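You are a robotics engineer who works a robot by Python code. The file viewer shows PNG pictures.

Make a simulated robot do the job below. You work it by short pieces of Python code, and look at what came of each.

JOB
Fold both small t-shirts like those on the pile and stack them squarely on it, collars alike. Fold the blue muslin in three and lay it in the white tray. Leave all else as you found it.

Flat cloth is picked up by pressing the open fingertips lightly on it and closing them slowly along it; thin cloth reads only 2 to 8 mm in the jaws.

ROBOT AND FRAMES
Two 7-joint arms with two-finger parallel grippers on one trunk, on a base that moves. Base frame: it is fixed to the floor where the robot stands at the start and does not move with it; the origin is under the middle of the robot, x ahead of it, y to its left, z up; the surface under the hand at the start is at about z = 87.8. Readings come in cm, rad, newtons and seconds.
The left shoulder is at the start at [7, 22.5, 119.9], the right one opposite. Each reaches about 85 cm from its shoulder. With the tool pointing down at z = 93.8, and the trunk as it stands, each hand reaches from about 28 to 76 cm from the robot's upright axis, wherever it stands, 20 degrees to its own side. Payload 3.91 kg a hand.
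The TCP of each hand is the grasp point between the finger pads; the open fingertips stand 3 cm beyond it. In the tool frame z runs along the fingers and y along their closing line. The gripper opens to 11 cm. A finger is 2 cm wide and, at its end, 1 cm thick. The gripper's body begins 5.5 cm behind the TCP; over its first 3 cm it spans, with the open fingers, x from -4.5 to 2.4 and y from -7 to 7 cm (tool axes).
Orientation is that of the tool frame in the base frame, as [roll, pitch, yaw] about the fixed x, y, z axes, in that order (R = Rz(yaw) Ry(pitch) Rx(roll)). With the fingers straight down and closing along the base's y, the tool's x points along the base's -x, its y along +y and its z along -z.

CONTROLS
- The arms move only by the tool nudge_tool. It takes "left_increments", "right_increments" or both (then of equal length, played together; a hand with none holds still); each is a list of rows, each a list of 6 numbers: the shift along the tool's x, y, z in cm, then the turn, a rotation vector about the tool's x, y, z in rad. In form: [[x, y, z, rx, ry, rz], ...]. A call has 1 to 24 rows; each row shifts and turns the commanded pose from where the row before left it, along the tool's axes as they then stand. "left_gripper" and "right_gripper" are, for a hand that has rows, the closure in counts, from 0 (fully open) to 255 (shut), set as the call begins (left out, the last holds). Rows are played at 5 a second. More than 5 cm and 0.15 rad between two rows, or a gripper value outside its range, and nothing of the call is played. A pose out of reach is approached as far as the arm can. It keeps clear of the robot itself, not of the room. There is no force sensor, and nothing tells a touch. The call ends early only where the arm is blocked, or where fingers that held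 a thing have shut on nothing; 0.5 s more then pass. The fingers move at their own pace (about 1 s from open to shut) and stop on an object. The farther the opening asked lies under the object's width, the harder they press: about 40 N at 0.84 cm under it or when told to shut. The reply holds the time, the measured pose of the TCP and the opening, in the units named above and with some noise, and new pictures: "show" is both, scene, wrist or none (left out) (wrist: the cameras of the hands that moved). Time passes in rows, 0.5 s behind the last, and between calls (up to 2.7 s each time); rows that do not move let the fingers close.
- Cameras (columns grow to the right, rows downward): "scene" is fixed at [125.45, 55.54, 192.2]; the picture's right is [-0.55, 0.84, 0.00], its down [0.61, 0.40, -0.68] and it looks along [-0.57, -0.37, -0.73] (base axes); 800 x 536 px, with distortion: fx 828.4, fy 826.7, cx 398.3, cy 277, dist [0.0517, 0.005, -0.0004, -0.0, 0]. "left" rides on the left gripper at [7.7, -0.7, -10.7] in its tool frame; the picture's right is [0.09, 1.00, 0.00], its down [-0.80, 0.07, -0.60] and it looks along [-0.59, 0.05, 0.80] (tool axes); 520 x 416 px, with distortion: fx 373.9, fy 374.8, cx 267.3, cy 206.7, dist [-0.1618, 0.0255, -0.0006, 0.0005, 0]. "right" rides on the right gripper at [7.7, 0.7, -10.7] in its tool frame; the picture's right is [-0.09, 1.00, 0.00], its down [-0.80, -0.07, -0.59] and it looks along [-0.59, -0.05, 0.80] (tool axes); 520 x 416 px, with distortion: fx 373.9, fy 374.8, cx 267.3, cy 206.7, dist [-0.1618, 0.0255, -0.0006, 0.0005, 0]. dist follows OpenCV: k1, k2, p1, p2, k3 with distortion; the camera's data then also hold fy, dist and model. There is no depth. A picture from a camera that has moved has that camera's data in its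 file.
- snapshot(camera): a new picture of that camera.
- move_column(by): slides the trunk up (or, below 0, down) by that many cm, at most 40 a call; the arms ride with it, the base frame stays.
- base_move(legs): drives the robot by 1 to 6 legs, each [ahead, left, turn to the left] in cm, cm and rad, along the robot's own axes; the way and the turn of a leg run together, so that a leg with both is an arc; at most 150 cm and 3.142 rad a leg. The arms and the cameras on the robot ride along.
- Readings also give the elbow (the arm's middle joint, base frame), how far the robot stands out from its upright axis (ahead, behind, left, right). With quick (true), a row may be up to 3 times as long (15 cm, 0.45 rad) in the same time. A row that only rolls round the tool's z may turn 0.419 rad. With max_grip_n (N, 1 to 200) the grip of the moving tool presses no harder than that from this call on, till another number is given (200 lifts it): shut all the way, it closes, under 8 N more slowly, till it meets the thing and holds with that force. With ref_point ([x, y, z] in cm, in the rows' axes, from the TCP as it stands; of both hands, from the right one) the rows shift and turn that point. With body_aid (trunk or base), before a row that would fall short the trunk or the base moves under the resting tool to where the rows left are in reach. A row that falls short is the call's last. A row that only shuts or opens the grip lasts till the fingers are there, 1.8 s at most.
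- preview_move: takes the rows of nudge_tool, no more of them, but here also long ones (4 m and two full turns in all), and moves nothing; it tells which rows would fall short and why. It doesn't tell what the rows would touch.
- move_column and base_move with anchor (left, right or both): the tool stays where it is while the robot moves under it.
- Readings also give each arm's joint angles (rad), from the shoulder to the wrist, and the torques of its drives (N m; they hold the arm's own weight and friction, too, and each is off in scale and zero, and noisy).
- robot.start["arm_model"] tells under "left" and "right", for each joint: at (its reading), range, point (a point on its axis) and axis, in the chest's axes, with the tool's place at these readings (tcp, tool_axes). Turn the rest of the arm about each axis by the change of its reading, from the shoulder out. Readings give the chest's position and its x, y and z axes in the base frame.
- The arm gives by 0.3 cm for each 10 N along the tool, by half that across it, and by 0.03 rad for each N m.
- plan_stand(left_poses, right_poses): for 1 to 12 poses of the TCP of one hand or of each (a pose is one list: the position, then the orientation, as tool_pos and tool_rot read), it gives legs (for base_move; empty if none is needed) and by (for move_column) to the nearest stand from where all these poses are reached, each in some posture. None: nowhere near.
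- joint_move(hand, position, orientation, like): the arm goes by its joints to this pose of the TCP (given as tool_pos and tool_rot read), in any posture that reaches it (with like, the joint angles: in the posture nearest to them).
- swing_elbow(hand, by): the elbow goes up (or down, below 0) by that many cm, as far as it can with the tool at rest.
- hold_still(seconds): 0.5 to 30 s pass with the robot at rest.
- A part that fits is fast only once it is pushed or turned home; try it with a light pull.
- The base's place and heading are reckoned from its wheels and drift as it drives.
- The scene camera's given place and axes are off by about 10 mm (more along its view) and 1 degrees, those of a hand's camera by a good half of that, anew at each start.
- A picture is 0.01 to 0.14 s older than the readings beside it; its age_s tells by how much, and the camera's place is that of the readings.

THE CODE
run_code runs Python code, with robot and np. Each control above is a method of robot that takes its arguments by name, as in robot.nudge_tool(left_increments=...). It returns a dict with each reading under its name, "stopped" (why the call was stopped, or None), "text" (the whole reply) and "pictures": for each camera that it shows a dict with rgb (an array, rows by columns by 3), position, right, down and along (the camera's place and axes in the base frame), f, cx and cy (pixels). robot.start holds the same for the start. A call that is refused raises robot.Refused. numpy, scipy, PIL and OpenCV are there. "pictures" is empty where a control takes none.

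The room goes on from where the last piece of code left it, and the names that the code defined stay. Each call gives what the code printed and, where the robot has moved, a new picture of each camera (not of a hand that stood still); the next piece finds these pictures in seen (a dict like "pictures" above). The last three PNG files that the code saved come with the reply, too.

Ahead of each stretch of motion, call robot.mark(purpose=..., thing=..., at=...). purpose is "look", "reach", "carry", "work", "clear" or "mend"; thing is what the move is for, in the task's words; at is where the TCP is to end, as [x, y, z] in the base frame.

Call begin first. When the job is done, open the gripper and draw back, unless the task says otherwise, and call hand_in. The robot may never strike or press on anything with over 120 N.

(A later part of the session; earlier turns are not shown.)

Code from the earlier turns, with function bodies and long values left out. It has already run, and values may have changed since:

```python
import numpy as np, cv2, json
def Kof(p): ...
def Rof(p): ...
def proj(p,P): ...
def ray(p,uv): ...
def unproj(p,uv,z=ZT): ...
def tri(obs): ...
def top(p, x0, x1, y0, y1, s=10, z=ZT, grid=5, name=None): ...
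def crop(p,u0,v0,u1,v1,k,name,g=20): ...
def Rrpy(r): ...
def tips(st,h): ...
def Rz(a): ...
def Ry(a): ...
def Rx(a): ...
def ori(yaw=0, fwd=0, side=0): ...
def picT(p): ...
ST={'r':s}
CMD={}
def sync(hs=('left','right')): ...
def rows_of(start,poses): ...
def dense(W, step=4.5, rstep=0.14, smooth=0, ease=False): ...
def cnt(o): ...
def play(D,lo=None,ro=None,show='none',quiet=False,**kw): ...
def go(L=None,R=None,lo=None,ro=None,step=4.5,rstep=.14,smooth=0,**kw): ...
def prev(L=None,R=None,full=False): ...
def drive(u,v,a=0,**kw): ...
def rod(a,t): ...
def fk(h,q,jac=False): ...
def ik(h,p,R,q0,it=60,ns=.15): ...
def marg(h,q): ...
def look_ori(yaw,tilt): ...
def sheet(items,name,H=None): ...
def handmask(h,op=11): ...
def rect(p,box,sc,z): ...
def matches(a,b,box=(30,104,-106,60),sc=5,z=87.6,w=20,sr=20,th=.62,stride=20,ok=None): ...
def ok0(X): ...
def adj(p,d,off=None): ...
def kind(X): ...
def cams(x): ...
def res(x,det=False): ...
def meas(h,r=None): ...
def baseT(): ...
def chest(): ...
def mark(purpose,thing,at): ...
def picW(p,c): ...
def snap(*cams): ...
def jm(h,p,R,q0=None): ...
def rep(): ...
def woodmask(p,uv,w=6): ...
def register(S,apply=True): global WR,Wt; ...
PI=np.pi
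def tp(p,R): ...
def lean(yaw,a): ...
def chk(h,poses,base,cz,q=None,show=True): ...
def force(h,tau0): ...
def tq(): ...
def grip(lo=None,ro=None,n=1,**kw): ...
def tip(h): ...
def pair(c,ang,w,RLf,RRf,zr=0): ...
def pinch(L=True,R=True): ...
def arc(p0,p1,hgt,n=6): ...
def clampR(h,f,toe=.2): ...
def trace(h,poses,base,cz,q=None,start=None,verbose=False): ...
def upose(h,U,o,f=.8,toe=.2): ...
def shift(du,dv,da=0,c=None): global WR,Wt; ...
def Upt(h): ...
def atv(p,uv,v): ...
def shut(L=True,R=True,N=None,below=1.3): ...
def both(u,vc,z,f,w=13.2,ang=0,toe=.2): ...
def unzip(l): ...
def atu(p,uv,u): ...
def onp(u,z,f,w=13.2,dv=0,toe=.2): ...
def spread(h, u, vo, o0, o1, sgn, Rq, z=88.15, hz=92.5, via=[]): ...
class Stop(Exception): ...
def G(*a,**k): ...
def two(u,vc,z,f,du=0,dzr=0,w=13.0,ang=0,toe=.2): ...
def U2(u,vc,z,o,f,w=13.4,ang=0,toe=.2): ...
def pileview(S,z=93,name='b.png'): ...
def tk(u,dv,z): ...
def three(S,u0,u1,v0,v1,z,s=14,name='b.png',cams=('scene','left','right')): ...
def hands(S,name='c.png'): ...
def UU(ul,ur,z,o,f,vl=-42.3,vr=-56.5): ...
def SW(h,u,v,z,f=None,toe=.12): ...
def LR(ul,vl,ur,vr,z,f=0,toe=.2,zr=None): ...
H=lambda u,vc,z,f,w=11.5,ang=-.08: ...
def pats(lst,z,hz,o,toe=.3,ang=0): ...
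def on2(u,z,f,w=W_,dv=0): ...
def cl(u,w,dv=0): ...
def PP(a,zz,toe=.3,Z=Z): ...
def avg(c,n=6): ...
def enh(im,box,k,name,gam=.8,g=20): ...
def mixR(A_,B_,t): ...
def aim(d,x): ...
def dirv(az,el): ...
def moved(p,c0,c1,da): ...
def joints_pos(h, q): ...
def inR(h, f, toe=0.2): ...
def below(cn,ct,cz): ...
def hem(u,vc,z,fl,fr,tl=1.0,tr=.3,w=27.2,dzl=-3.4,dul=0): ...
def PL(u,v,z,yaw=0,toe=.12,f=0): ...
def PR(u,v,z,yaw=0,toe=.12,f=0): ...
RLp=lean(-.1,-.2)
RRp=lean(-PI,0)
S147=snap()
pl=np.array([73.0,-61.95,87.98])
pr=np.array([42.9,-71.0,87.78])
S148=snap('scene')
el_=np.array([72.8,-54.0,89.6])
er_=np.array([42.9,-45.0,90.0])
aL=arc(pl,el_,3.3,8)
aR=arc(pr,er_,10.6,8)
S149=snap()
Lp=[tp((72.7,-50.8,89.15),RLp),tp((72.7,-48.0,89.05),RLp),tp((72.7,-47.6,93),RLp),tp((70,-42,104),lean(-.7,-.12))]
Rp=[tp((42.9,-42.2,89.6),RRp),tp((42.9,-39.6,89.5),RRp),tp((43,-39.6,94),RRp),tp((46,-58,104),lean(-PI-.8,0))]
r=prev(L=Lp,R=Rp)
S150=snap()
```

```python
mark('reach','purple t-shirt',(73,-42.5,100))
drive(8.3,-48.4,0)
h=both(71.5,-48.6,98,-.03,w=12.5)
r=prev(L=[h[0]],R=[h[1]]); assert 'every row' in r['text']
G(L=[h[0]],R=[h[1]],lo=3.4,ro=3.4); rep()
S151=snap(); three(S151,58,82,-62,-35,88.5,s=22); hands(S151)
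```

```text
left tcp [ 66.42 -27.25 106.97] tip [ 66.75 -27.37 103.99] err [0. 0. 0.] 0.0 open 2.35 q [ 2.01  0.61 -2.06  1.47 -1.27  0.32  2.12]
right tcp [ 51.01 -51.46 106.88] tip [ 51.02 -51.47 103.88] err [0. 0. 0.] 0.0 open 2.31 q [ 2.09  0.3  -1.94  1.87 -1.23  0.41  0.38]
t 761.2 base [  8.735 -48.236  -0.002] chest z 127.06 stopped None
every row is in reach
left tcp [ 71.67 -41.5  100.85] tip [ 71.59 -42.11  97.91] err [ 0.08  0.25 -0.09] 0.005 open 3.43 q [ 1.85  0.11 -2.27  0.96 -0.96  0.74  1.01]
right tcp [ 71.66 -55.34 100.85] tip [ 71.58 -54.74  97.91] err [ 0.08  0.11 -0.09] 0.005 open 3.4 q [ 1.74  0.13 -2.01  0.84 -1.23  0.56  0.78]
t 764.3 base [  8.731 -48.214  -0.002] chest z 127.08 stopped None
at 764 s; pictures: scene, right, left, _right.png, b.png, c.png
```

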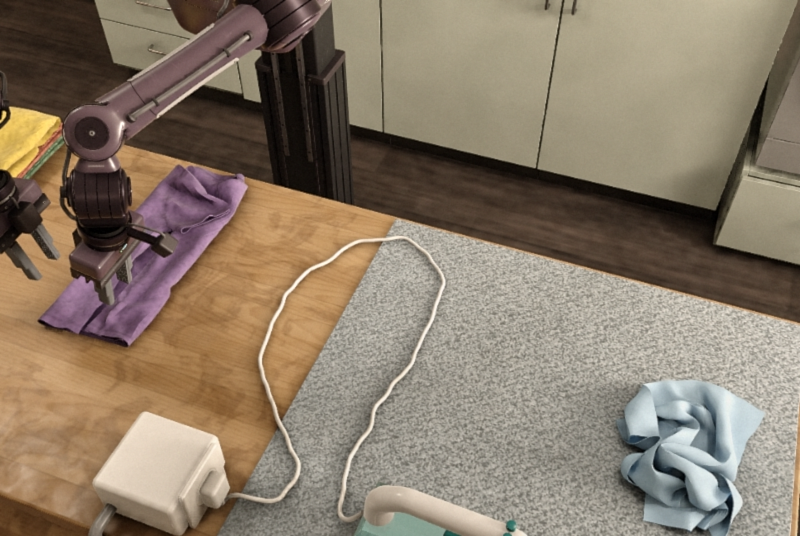

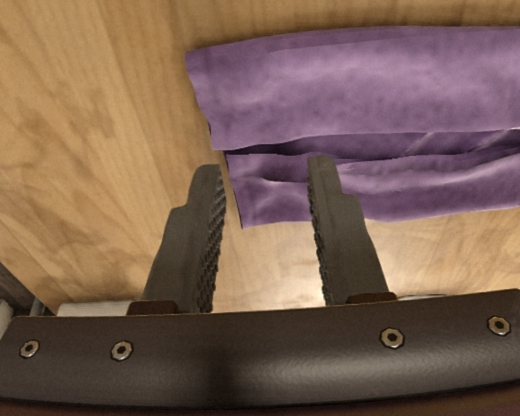

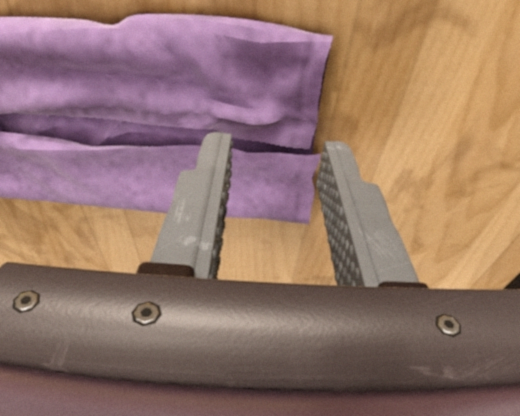

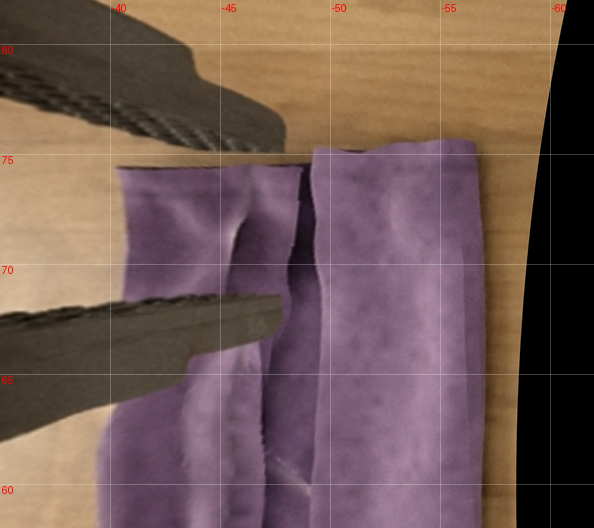

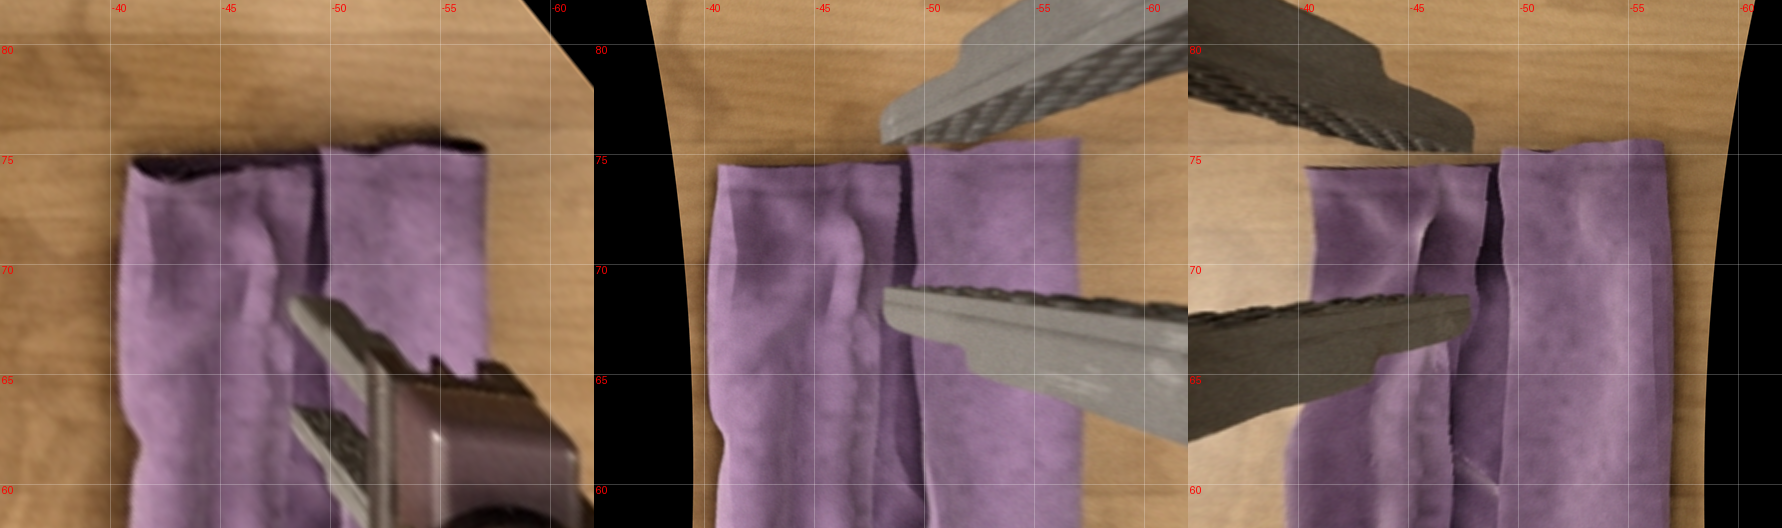

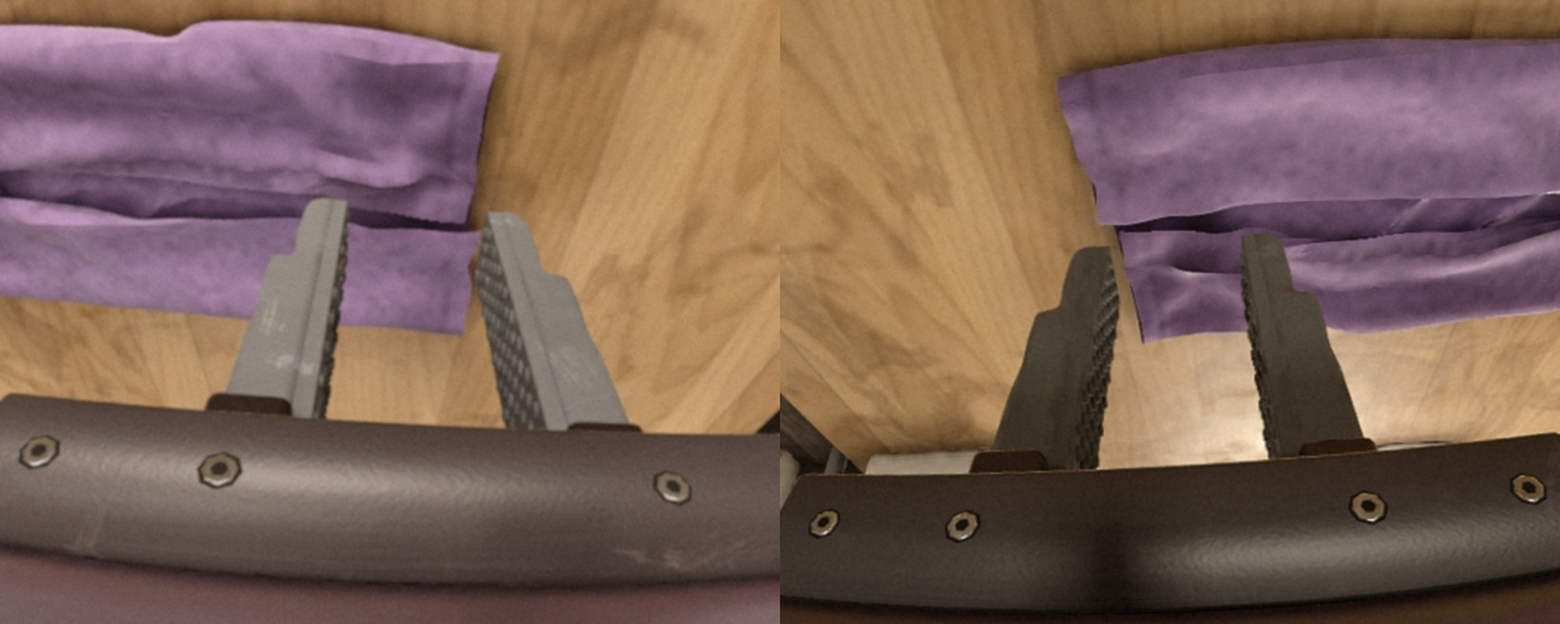

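```python
def hp(du,z,f): return LR(73.1+du,-42.95,74.2+du,-54.35,z,f)
P=[hp(0,91,-.08),hp(0,88.12,-.08)]
r=prev(*unzip(P)); assert 'every row' in r['text']
mark('reach','purple t-shirt',P[-1][0][0])
G(*unzip(P[:1])); G(*unzip(P[1:]),step=1.4)
shut(N=10,below=.1)
S152=snap(); hands(S152); top(S152['scene'],28,80,-68,-30,s=14,z=88.6,name='b.png')
```

```text
right hand would fall short: row 2 (row 2: joint 3 at its end (1 is at the shoulder); short by 1.8 cm and 0.0 rad; another posture of the arm reaches the last pose; with body_aid the robot looks for a place from which the rows are in reach)
Traceback (most recent call last):
  File "code222", line 4, in <module>
    r=prev(*unzip(P)); assert 'every row' in r['text']
                              ^^^^^^^^^^^^^^^^^^^^^^^^
AssertionError
at 764 s; pictures: scene
```

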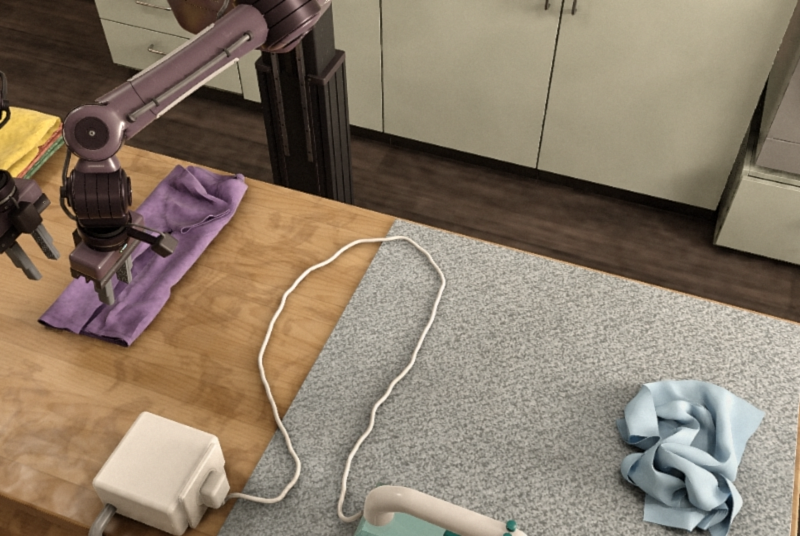

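```python
mark('reach','purple t-shirt',P[-1][0][0])
ST['r']=robot.move_column(by=-4); sync()
r=prev(*unzip(P)); assert 'every row' in r['text']
G(*unzip(P[:1])); G(*unzip(P[1:]),step=1.4)
shut(N=10,below=.1)
S152=snap(); hands(S152); top(S152['scene'],28,80,-68,-30,s=14,z=88.6,name='b.png')
```

```text
every row is in reach
left tcp [ 73.44 -42.38  91.2 ] tip [ 73.2  -42.96  88.27] err [ 0.1  -0.03  0.15] 0.006 open 0.37 q [ 1.65 -0.1  -2.43  0.56 -0.94  0.94  0.94]
right tcp [ 74.44 -54.95  91.18] tip [ 74.21 -54.37  88.25] err [ 0.01 -0.01  0.13] 0.005 open 0.58 q [ 1.58 -0.16 -2.5   0.38 -0.97  1.03  0.88]
t 771.6 base [  8.731 -48.214  -0.002] chest z 123.06 stopped None
at 772 s; pictures: scene, right, left, c.png, b.png
```

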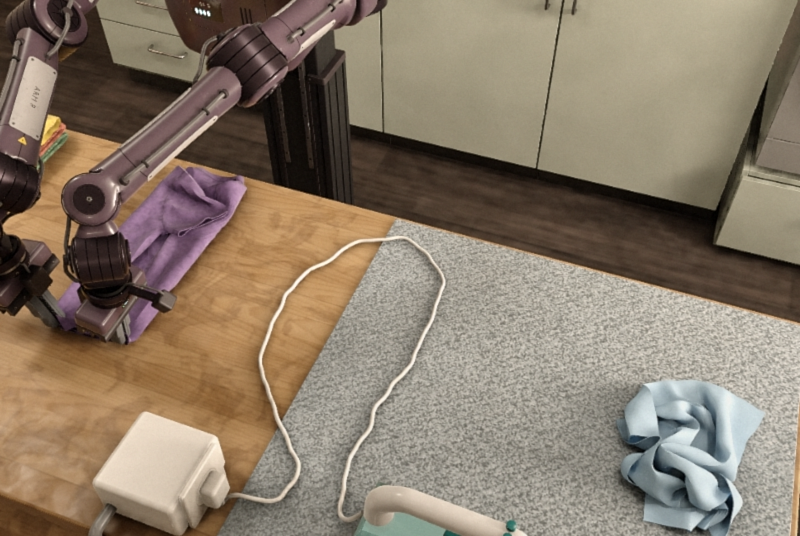

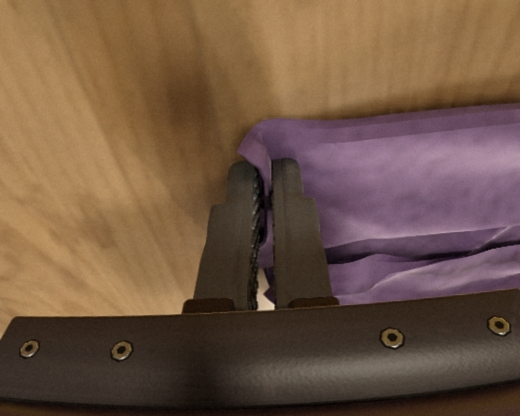

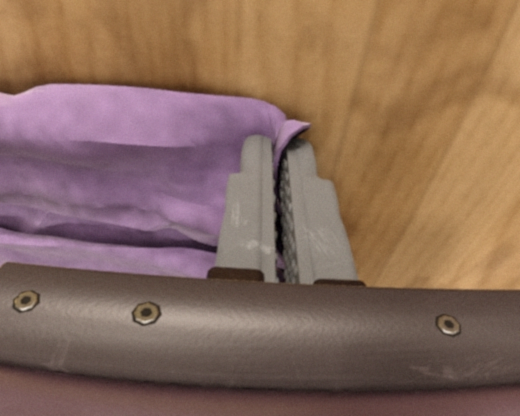

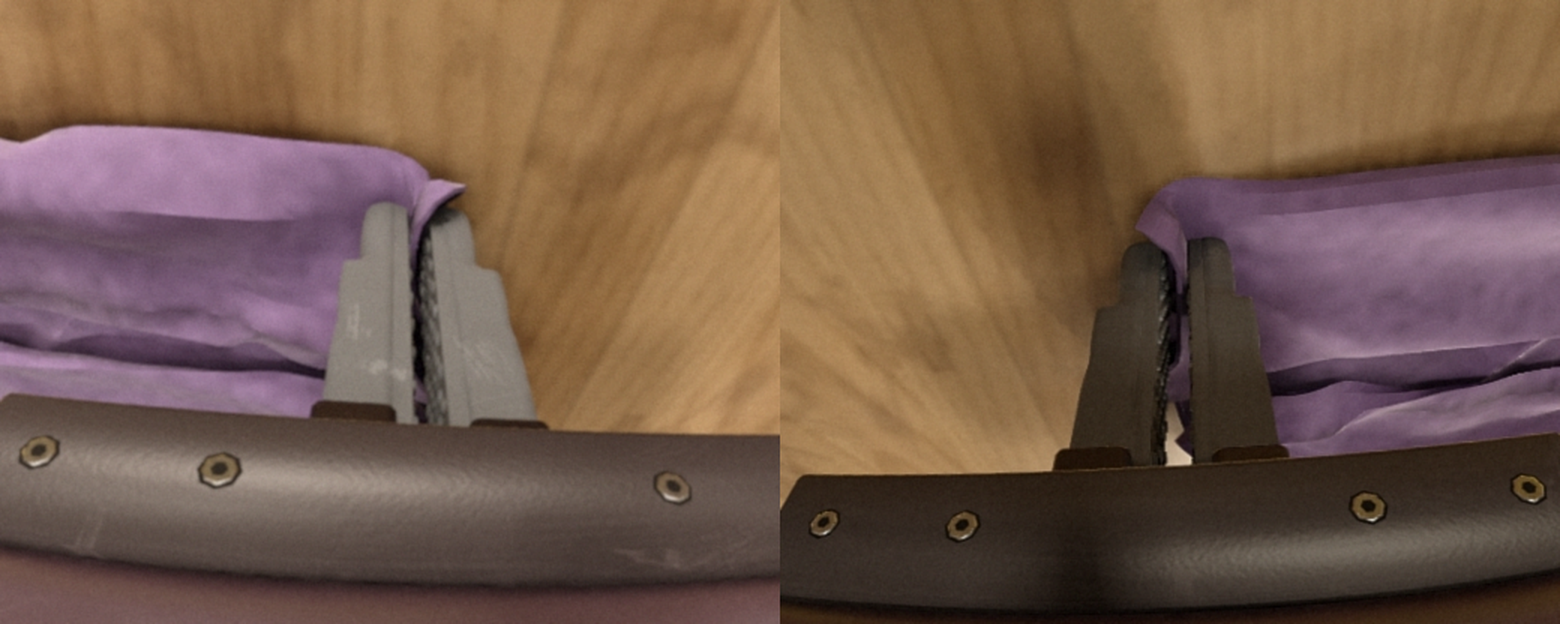

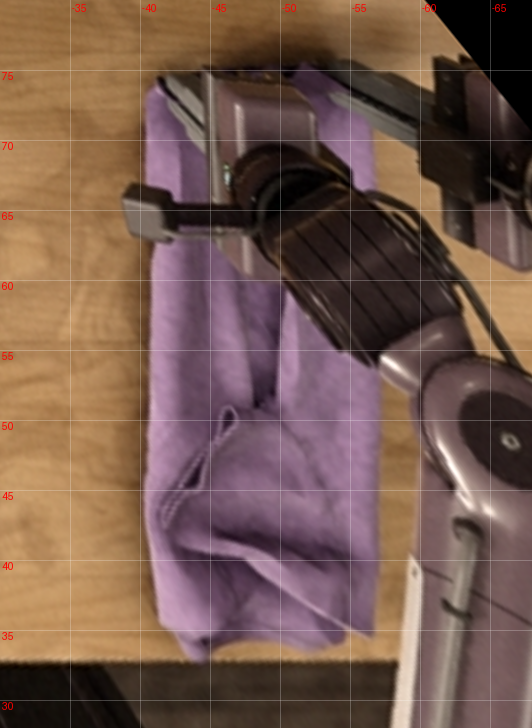

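```python
def hq(u,z,f,sk=0): return LR(u-sk/2,-42.95,u+sk/2,-54.35,z,f)
P=[hq(73.3,91.5,-.03,1.1),hq(71.5,97,.08,.9),hq(66.5,103.3,.2,.6)]
r=prev(*unzip(P)); assert 'every row' in r['text']
mark('work','purple t-shirt',(37,-42.5,92))
G(*unzip(P),step=3,smooth=1,max_grip_n=25); rep()
S153=snap(); hands(S153); enh(S153['scene']['rgb'],(0,130,280,360),4,'a.png')
```

```text
every row is in reach
left tcp [ 65.53 -42.4  106.31] tip [ 66.11 -42.99 103.43] err [-0.08 -0.04  0.13] 0.004 open 0.34 q [ 2.07  0.4  -2.01  1.55 -1.07  0.36  1.18]
right tcp [ 66.05 -54.94 106.09] tip [ 66.64 -54.35 103.21] err [-0.16  0.01 -0.09] 0.006 open 0.37 q [ 1.94  0.45 -1.83  1.5  -1.22  0.26  1.09]
t 773.9 base [  8.731 -48.214  -0.002] chest z 122.96 stopped None
at 774 s; pictures: scene, right, left, c.png, a.png
```

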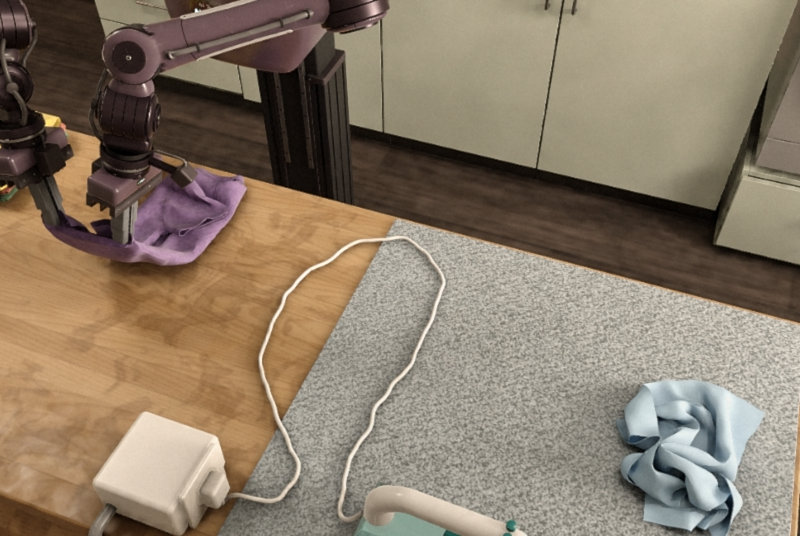

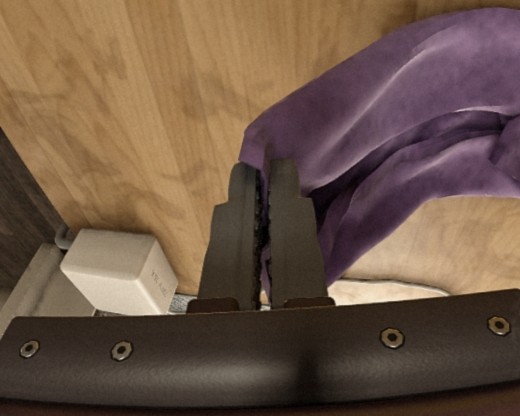

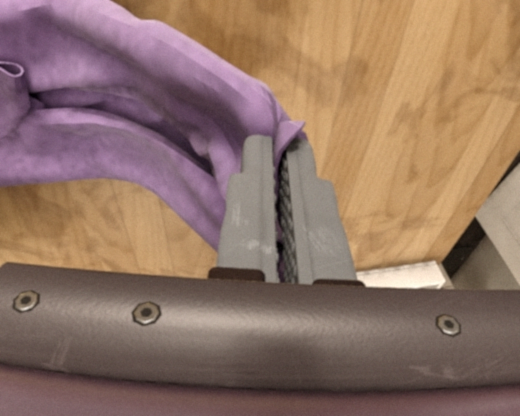

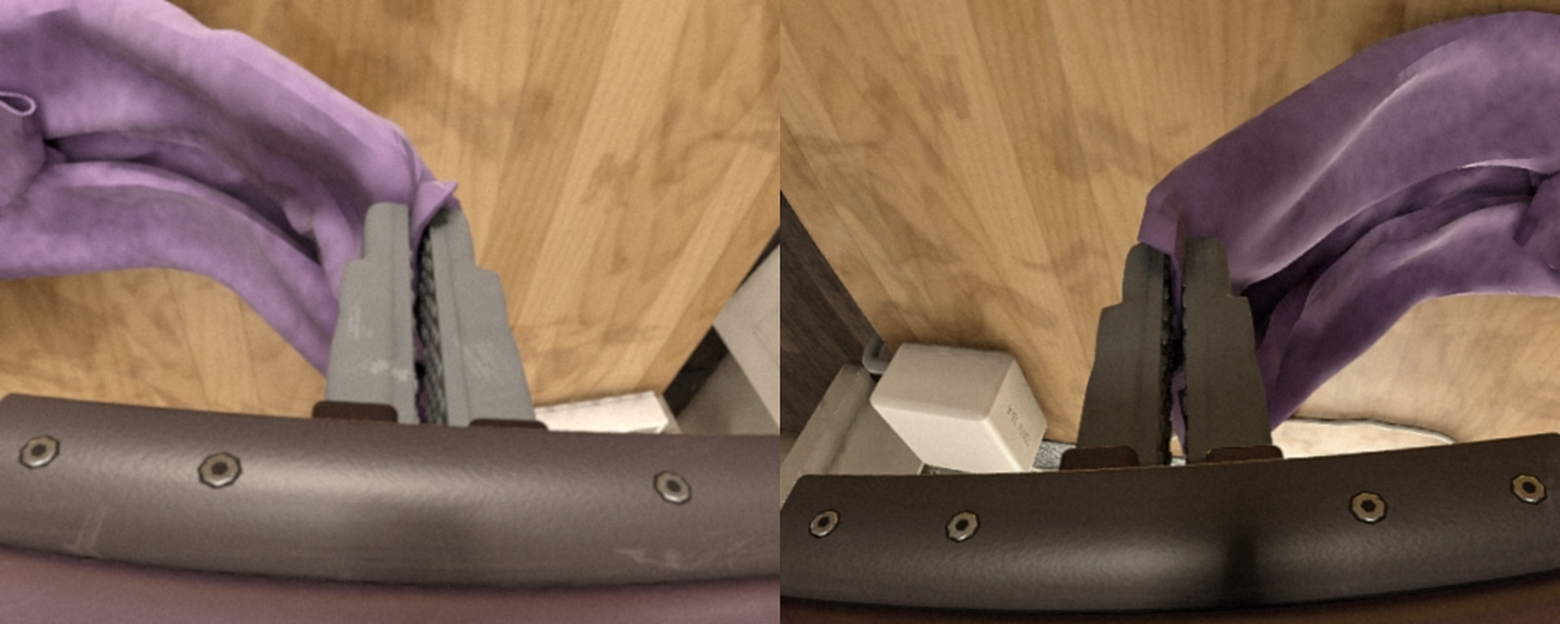

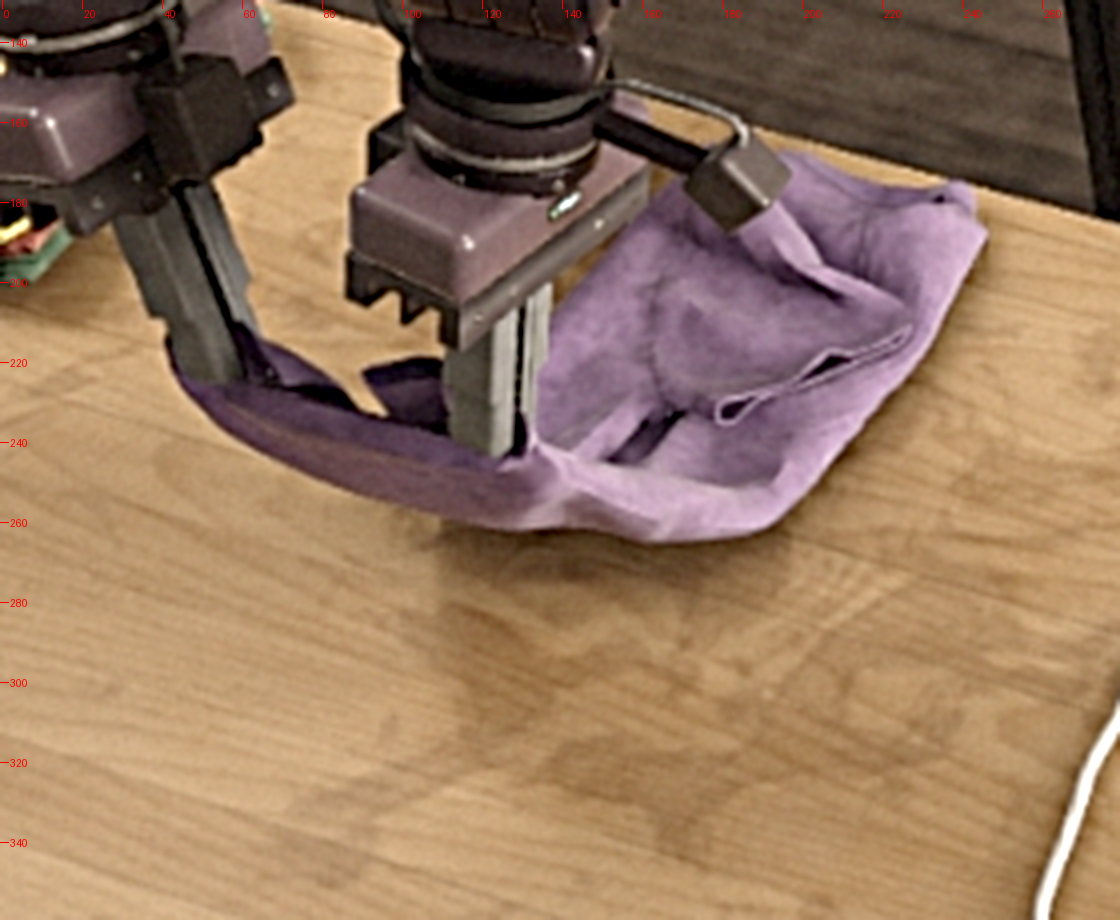

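```python
drive(-14,-48.3,0)
S154=snap(); hands(S154); three(S154,26,60,-64,-34,88.6,s=18)
```

```text
left tcp [ 42.83 -42.3  106.27] tip [ 43.41 -42.88 103.38] err [0. 0. 0.] 0.0 open 0.34 q [ 2.07  0.41 -2.01  1.55 -1.07  0.36  1.18]
right tcp [ 43.49 -54.86 106.09] tip [ 44.08 -54.27 103.21] err [0. 0. 0.] 0.0 open 0.37 q [ 1.94  0.45 -1.83  1.5  -1.22  0.26  1.09]
t 776.4 base [-14.213 -48.968   0.005] chest z 122.97 stopped None
at 777 s; pictures: scene, right, left, _left.png, _right.png, b.png
```

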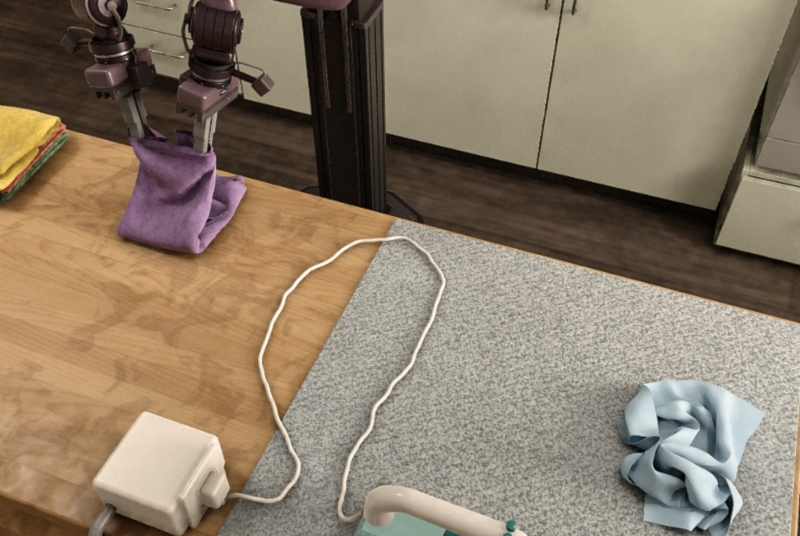

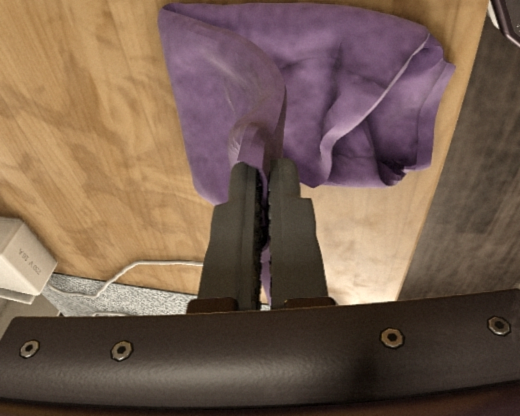

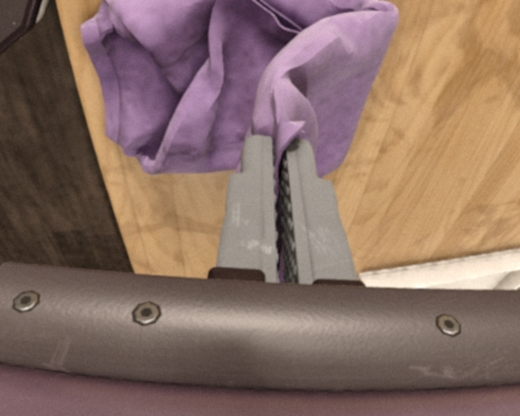

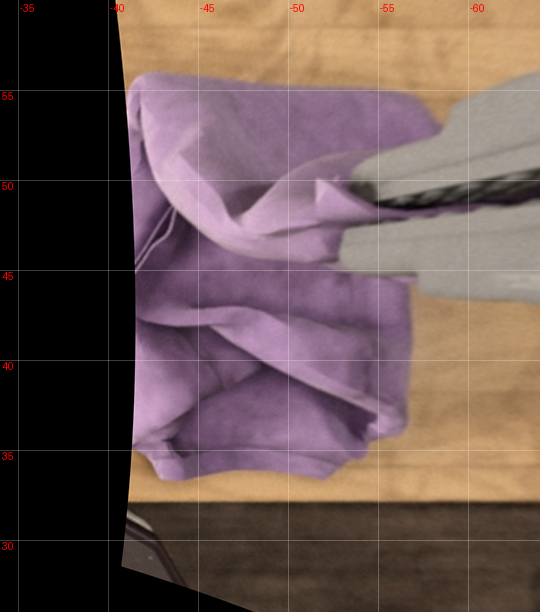

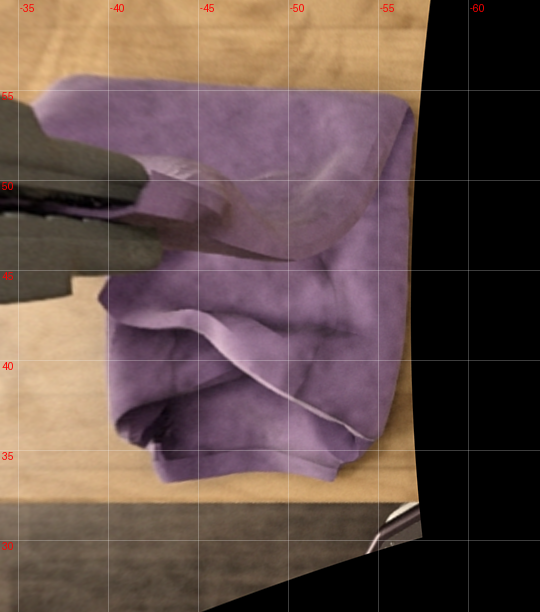

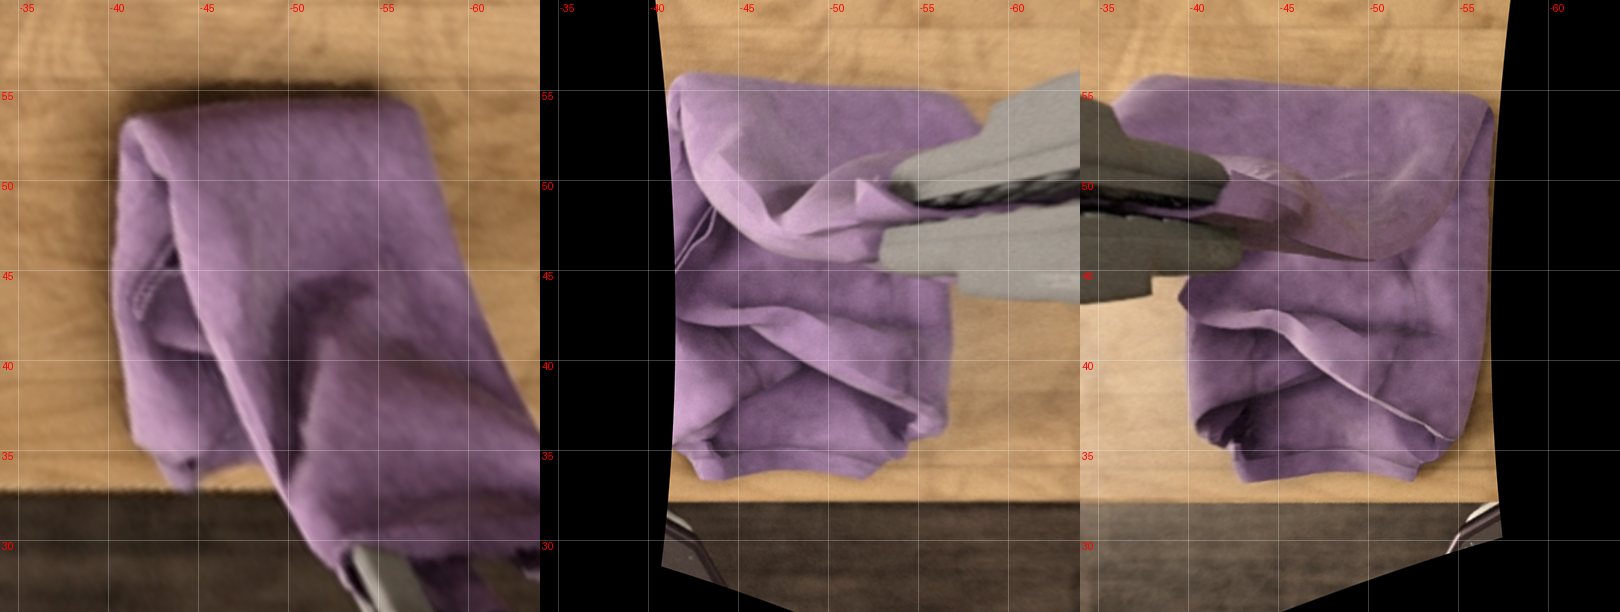

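```python
def hq(u,z,f,sk=0,vc=-48.45): return LR(u-sk/2,vc+5.7,u+sk/2,vc-5.7,z,f)
P=[hq(41,99.3,.35,.3),hq(38.5,94.5,.55),hq(37.4,90.1,.65)]
W=[hq(35.2,90.9,.65),hq(32.5,94,.6),hq(36,101,.3),hq(43,104,0)]
r=prev(*unzip(P+W)); assert 'every row' in r['text']
mark('work','purple t-shirt',P[-1][0][0])
G(*unzip(P),step=2.6,smooth=1); rep()
mark('clear','purple t-shirt',W[-1][0][0])
grip(1.8,1.8,n=2,max_grip_n=200,quiet=True)
G(*unzip(W[:1]),step=1.3); G(*unzip(W[1:]),smooth=1); rep()
S155=snap(); hands(S155); three(S155,26,60,-64,-34,89.5,s=18)
```

```text
every row is in reach
left tcp [ 35.85 -42.21  92.35] tip [ 37.64 -42.8   90.01] err [ 0.23 -0.06 -0.09] 0.004 open 0.34 q [ 1.84  0.54 -2.2   2.05 -0.69 -0.61  1.25]
right tcp [ 35.83 -54.65  92.56] tip [ 37.6  -54.05  90.21] err [0.21 0.1  0.12] 0.007 open 0.37 q [ 1.7   0.63 -2.02  2.05 -0.8  -0.65  1.18]
t 779.6 base [-14.203 -48.971   0.005] chest z 122.97 stopped None
left tcp [ 43.23 -42.16 106.76] tip [ 43.24 -42.75 103.82] err [ 0.23 -0.01 -0.18] 0.006 open 1.84 q [ 2.06  0.29 -2.05  1.32 -1.17  0.63  1.07]
right tcp [ 43.19 -54.64 107.05] tip [ 43.19 -54.04 104.11] err [0.19 0.11 0.11] 0.003 open 1.77 q [ 2.02  0.31 -1.98  1.31 -1.24  0.58  1.04]
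t 784.3 base [-14.193 -48.973   0.005] chest z 122.94 stopped None
at 784 s; pictures: scene, right, left, _left.png, _right.png, b.png
```

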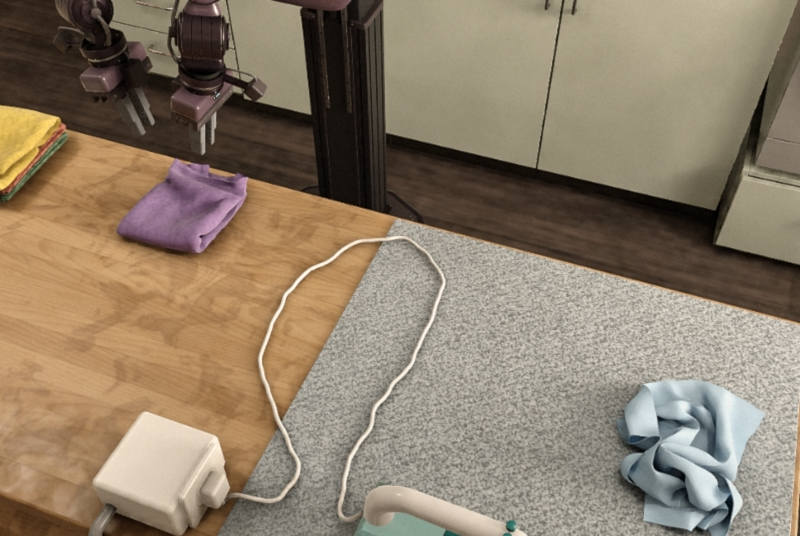

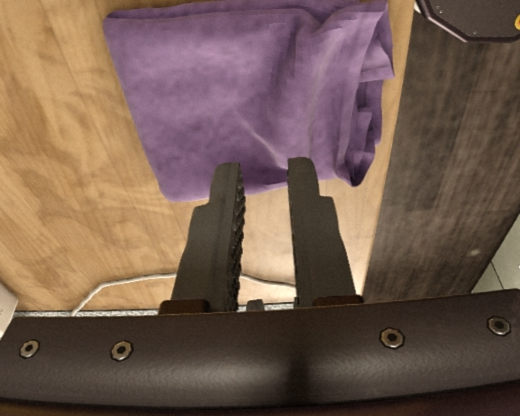

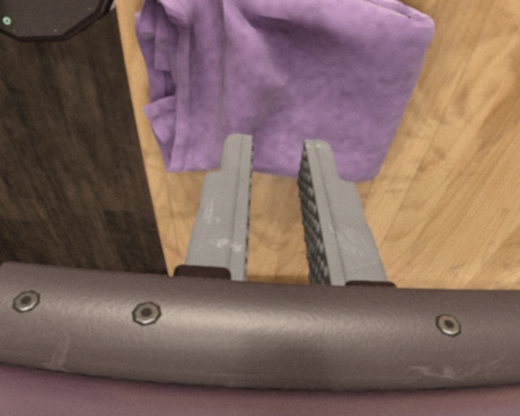

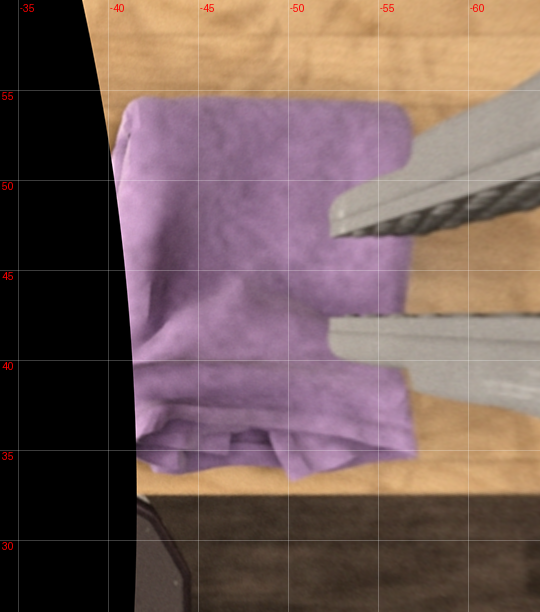

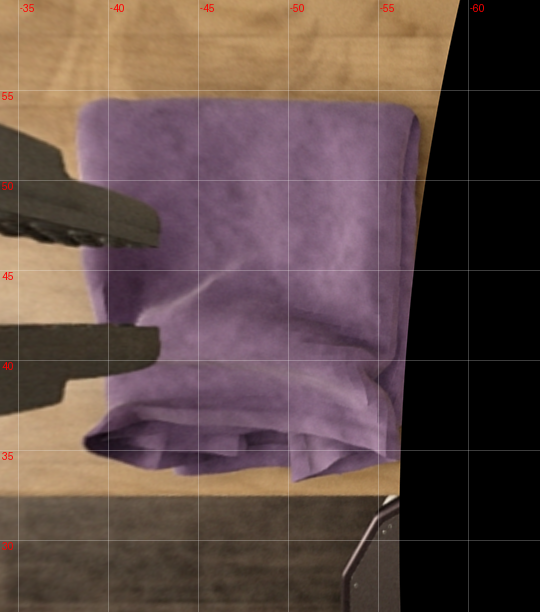

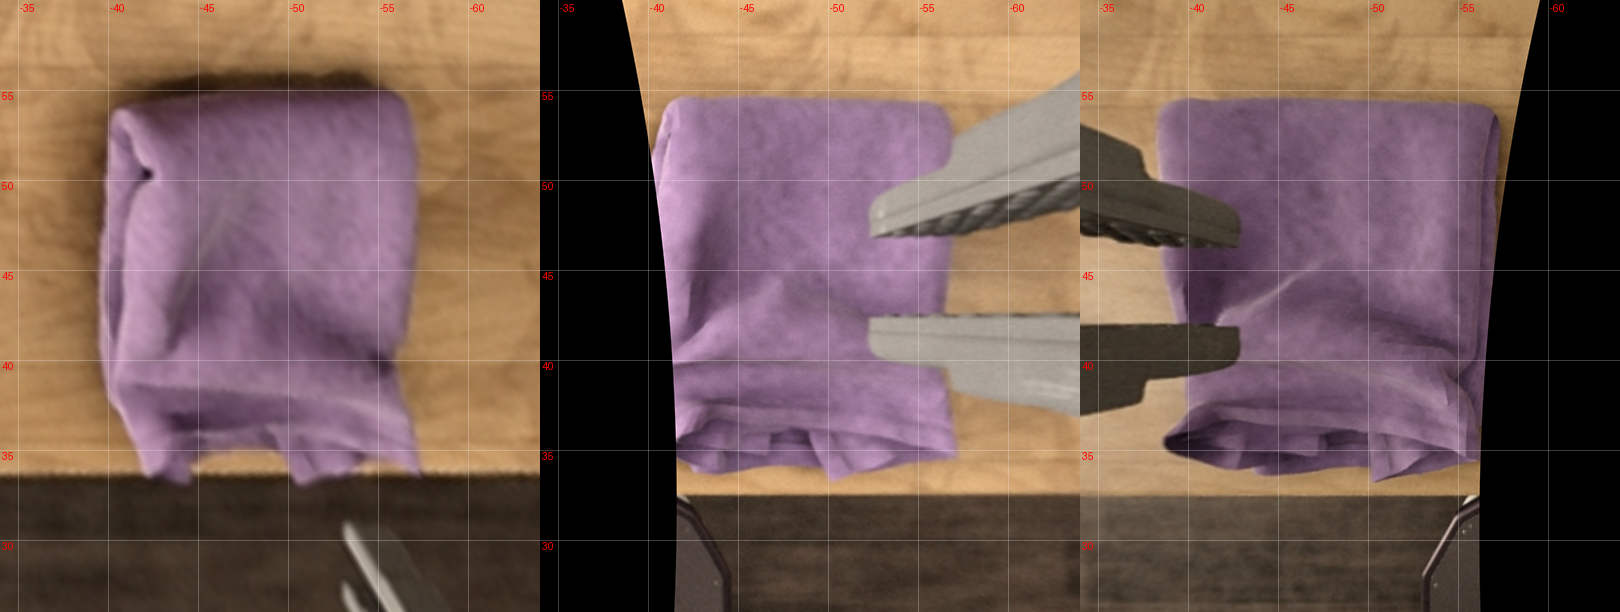

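```python
vc=-48.3
def cp(u,w): return (u,vc+w/2,u,vc-w/2)
mark('work','purple t-shirt',(32,-42,92))
pats([cp(49.5,11.0)+(89.25,),cp(44.2,11.0)+(89.5,)],89.4,94,5.5,toe=.3)
P=[U2(39.2,vc,93.5,2,0,w=12.4),U2(39.2,vc,88.85,2,0,w=12.4)]
G(*unzip(P[:1]),2,2); G(*unzip(P[1:]),step=1.6)
G(*unzip([U2(32.2,vc,88.85,2,0,w=12.4)]),step=1.4); rep()
S156=snap(); hands(S156); three(S156,22,56,-64,-34,89.,s=18)
```

```text
left tcp [ 31.39 -41.52  91.78] tip [ 31.41 -42.12  88.84] err [ 0.19 -0.02 -0.01] 0.008 open 1.94 q [ 1.81  0.53 -2.05  1.84 -0.98  0.16  1.3 ]
right tcp [ 31.38 -55.07  91.86] tip [ 31.37 -54.47  88.92] err [0.18 0.03 0.07] 0.003 open 1.97 q [ 1.76  0.55 -1.98  1.83 -1.04  0.13  1.29]
t 794.2 base [-14.206 -48.98    0.005] chest z 123.06 stopped None
at 794 s; pictures: scene, right, left, _left.png, _right.png, b.png
```

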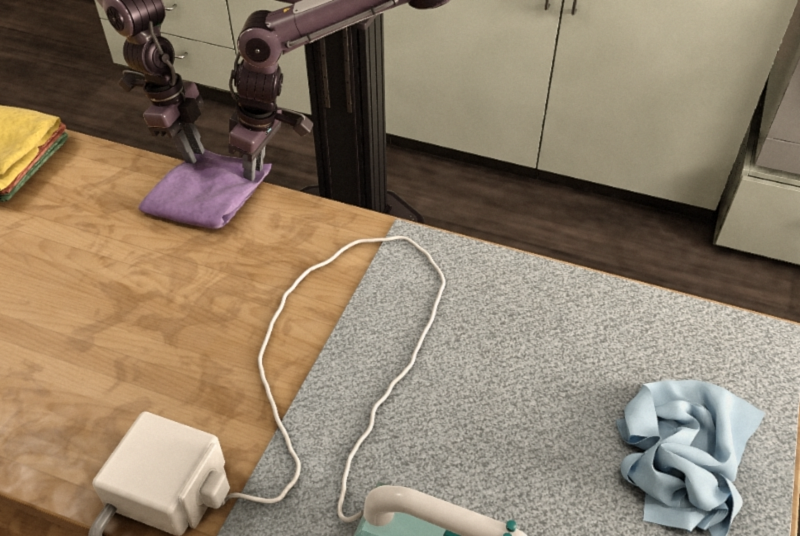

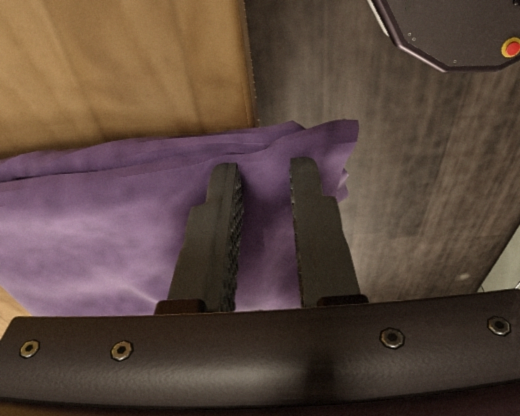

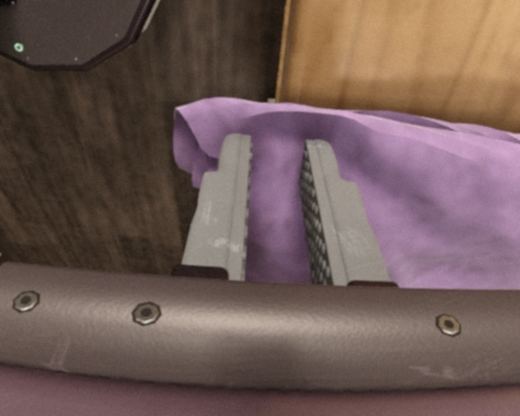

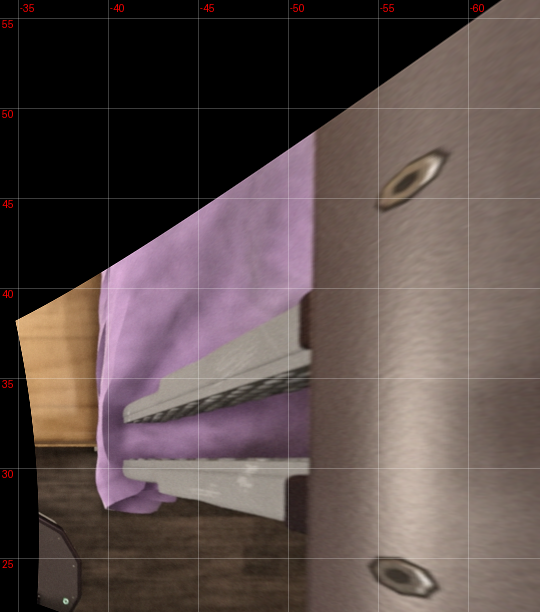

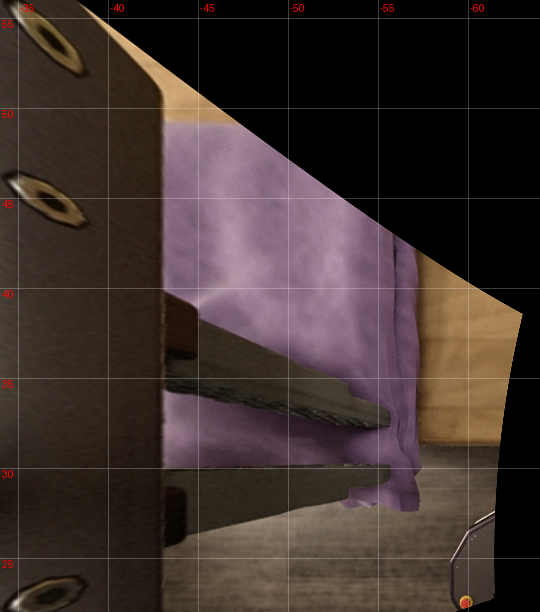

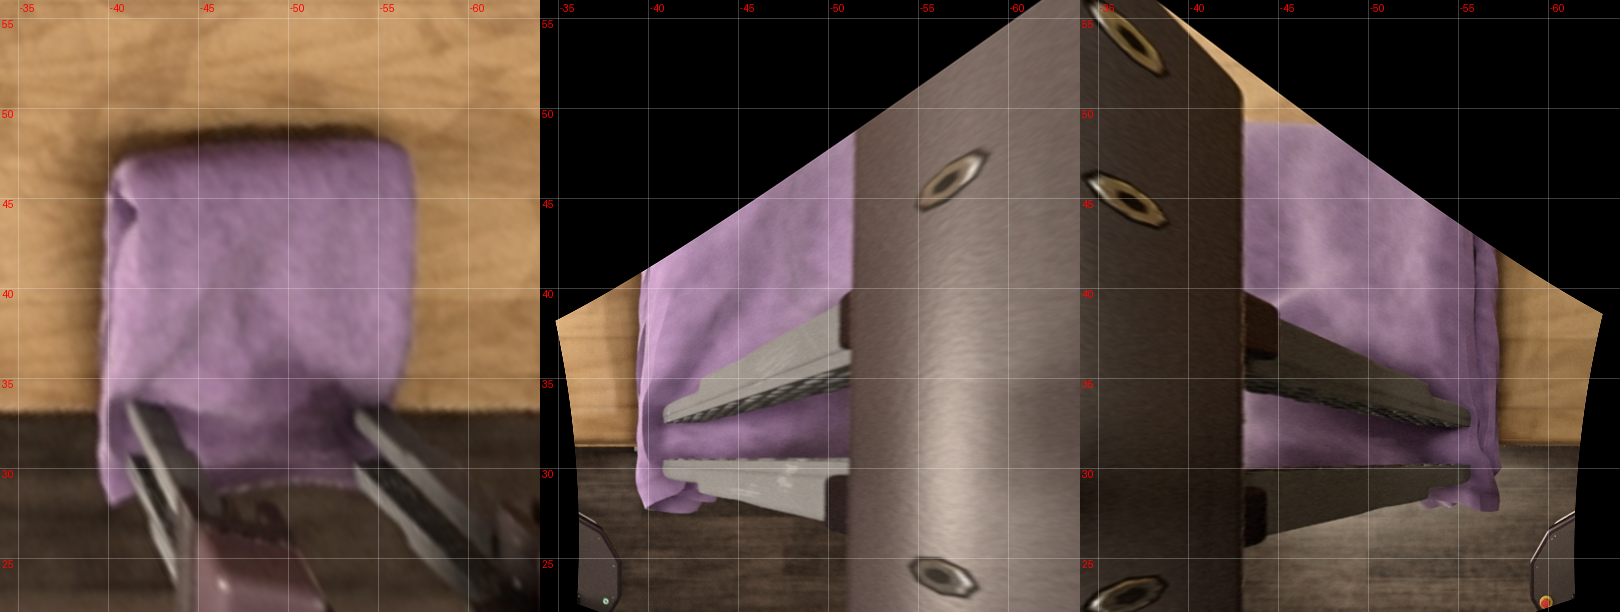

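```python
P=[U2(32.2,vc,91.6,2,0,w=12.4),U2(32.2,vc,91.6,7,.15,w=12.4),U2(32.2,vc,91,7,.55,w=12.4),U2(32.2,vc,90.3,7,.93,w=12.4)]
r=prev(*unzip(P+[U2(32.2,vc,89.9,2.6,.93,w=12.4)])); assert 'every row' in r['text']
mark('reach','purple t-shirt',P[-1][0][0])
G(*unzip(P[:1])); G(*unzip(P[1:]),7,7,step=2.5,rstep=.11); rep()
S157=snap(); hands(S157)
```

```text
every row is in reach
left tcp [ 27.9  -41.52  89.1 ] tip [ 30.25 -42.11  87.34] err [ 0.14 -0.01 -0.15] 0.002 open 7.0 q [ 1.8   0.38 -2.55  2.26 -0.19 -1.22  1.1 ]
right tcp [ 27.93 -55.1   89.33] tip [ 30.28 -54.51  87.57] err [ 0.18 -0.    0.08] 0.003 open 6.94 q [ 1.76  0.41 -2.48  2.26 -0.31 -1.23  1.16]
t 797.8 base [-14.193 -48.973   0.005] chest z 122.98 stopped None
at 798 s; pictures: scene, right, left, c.png
```

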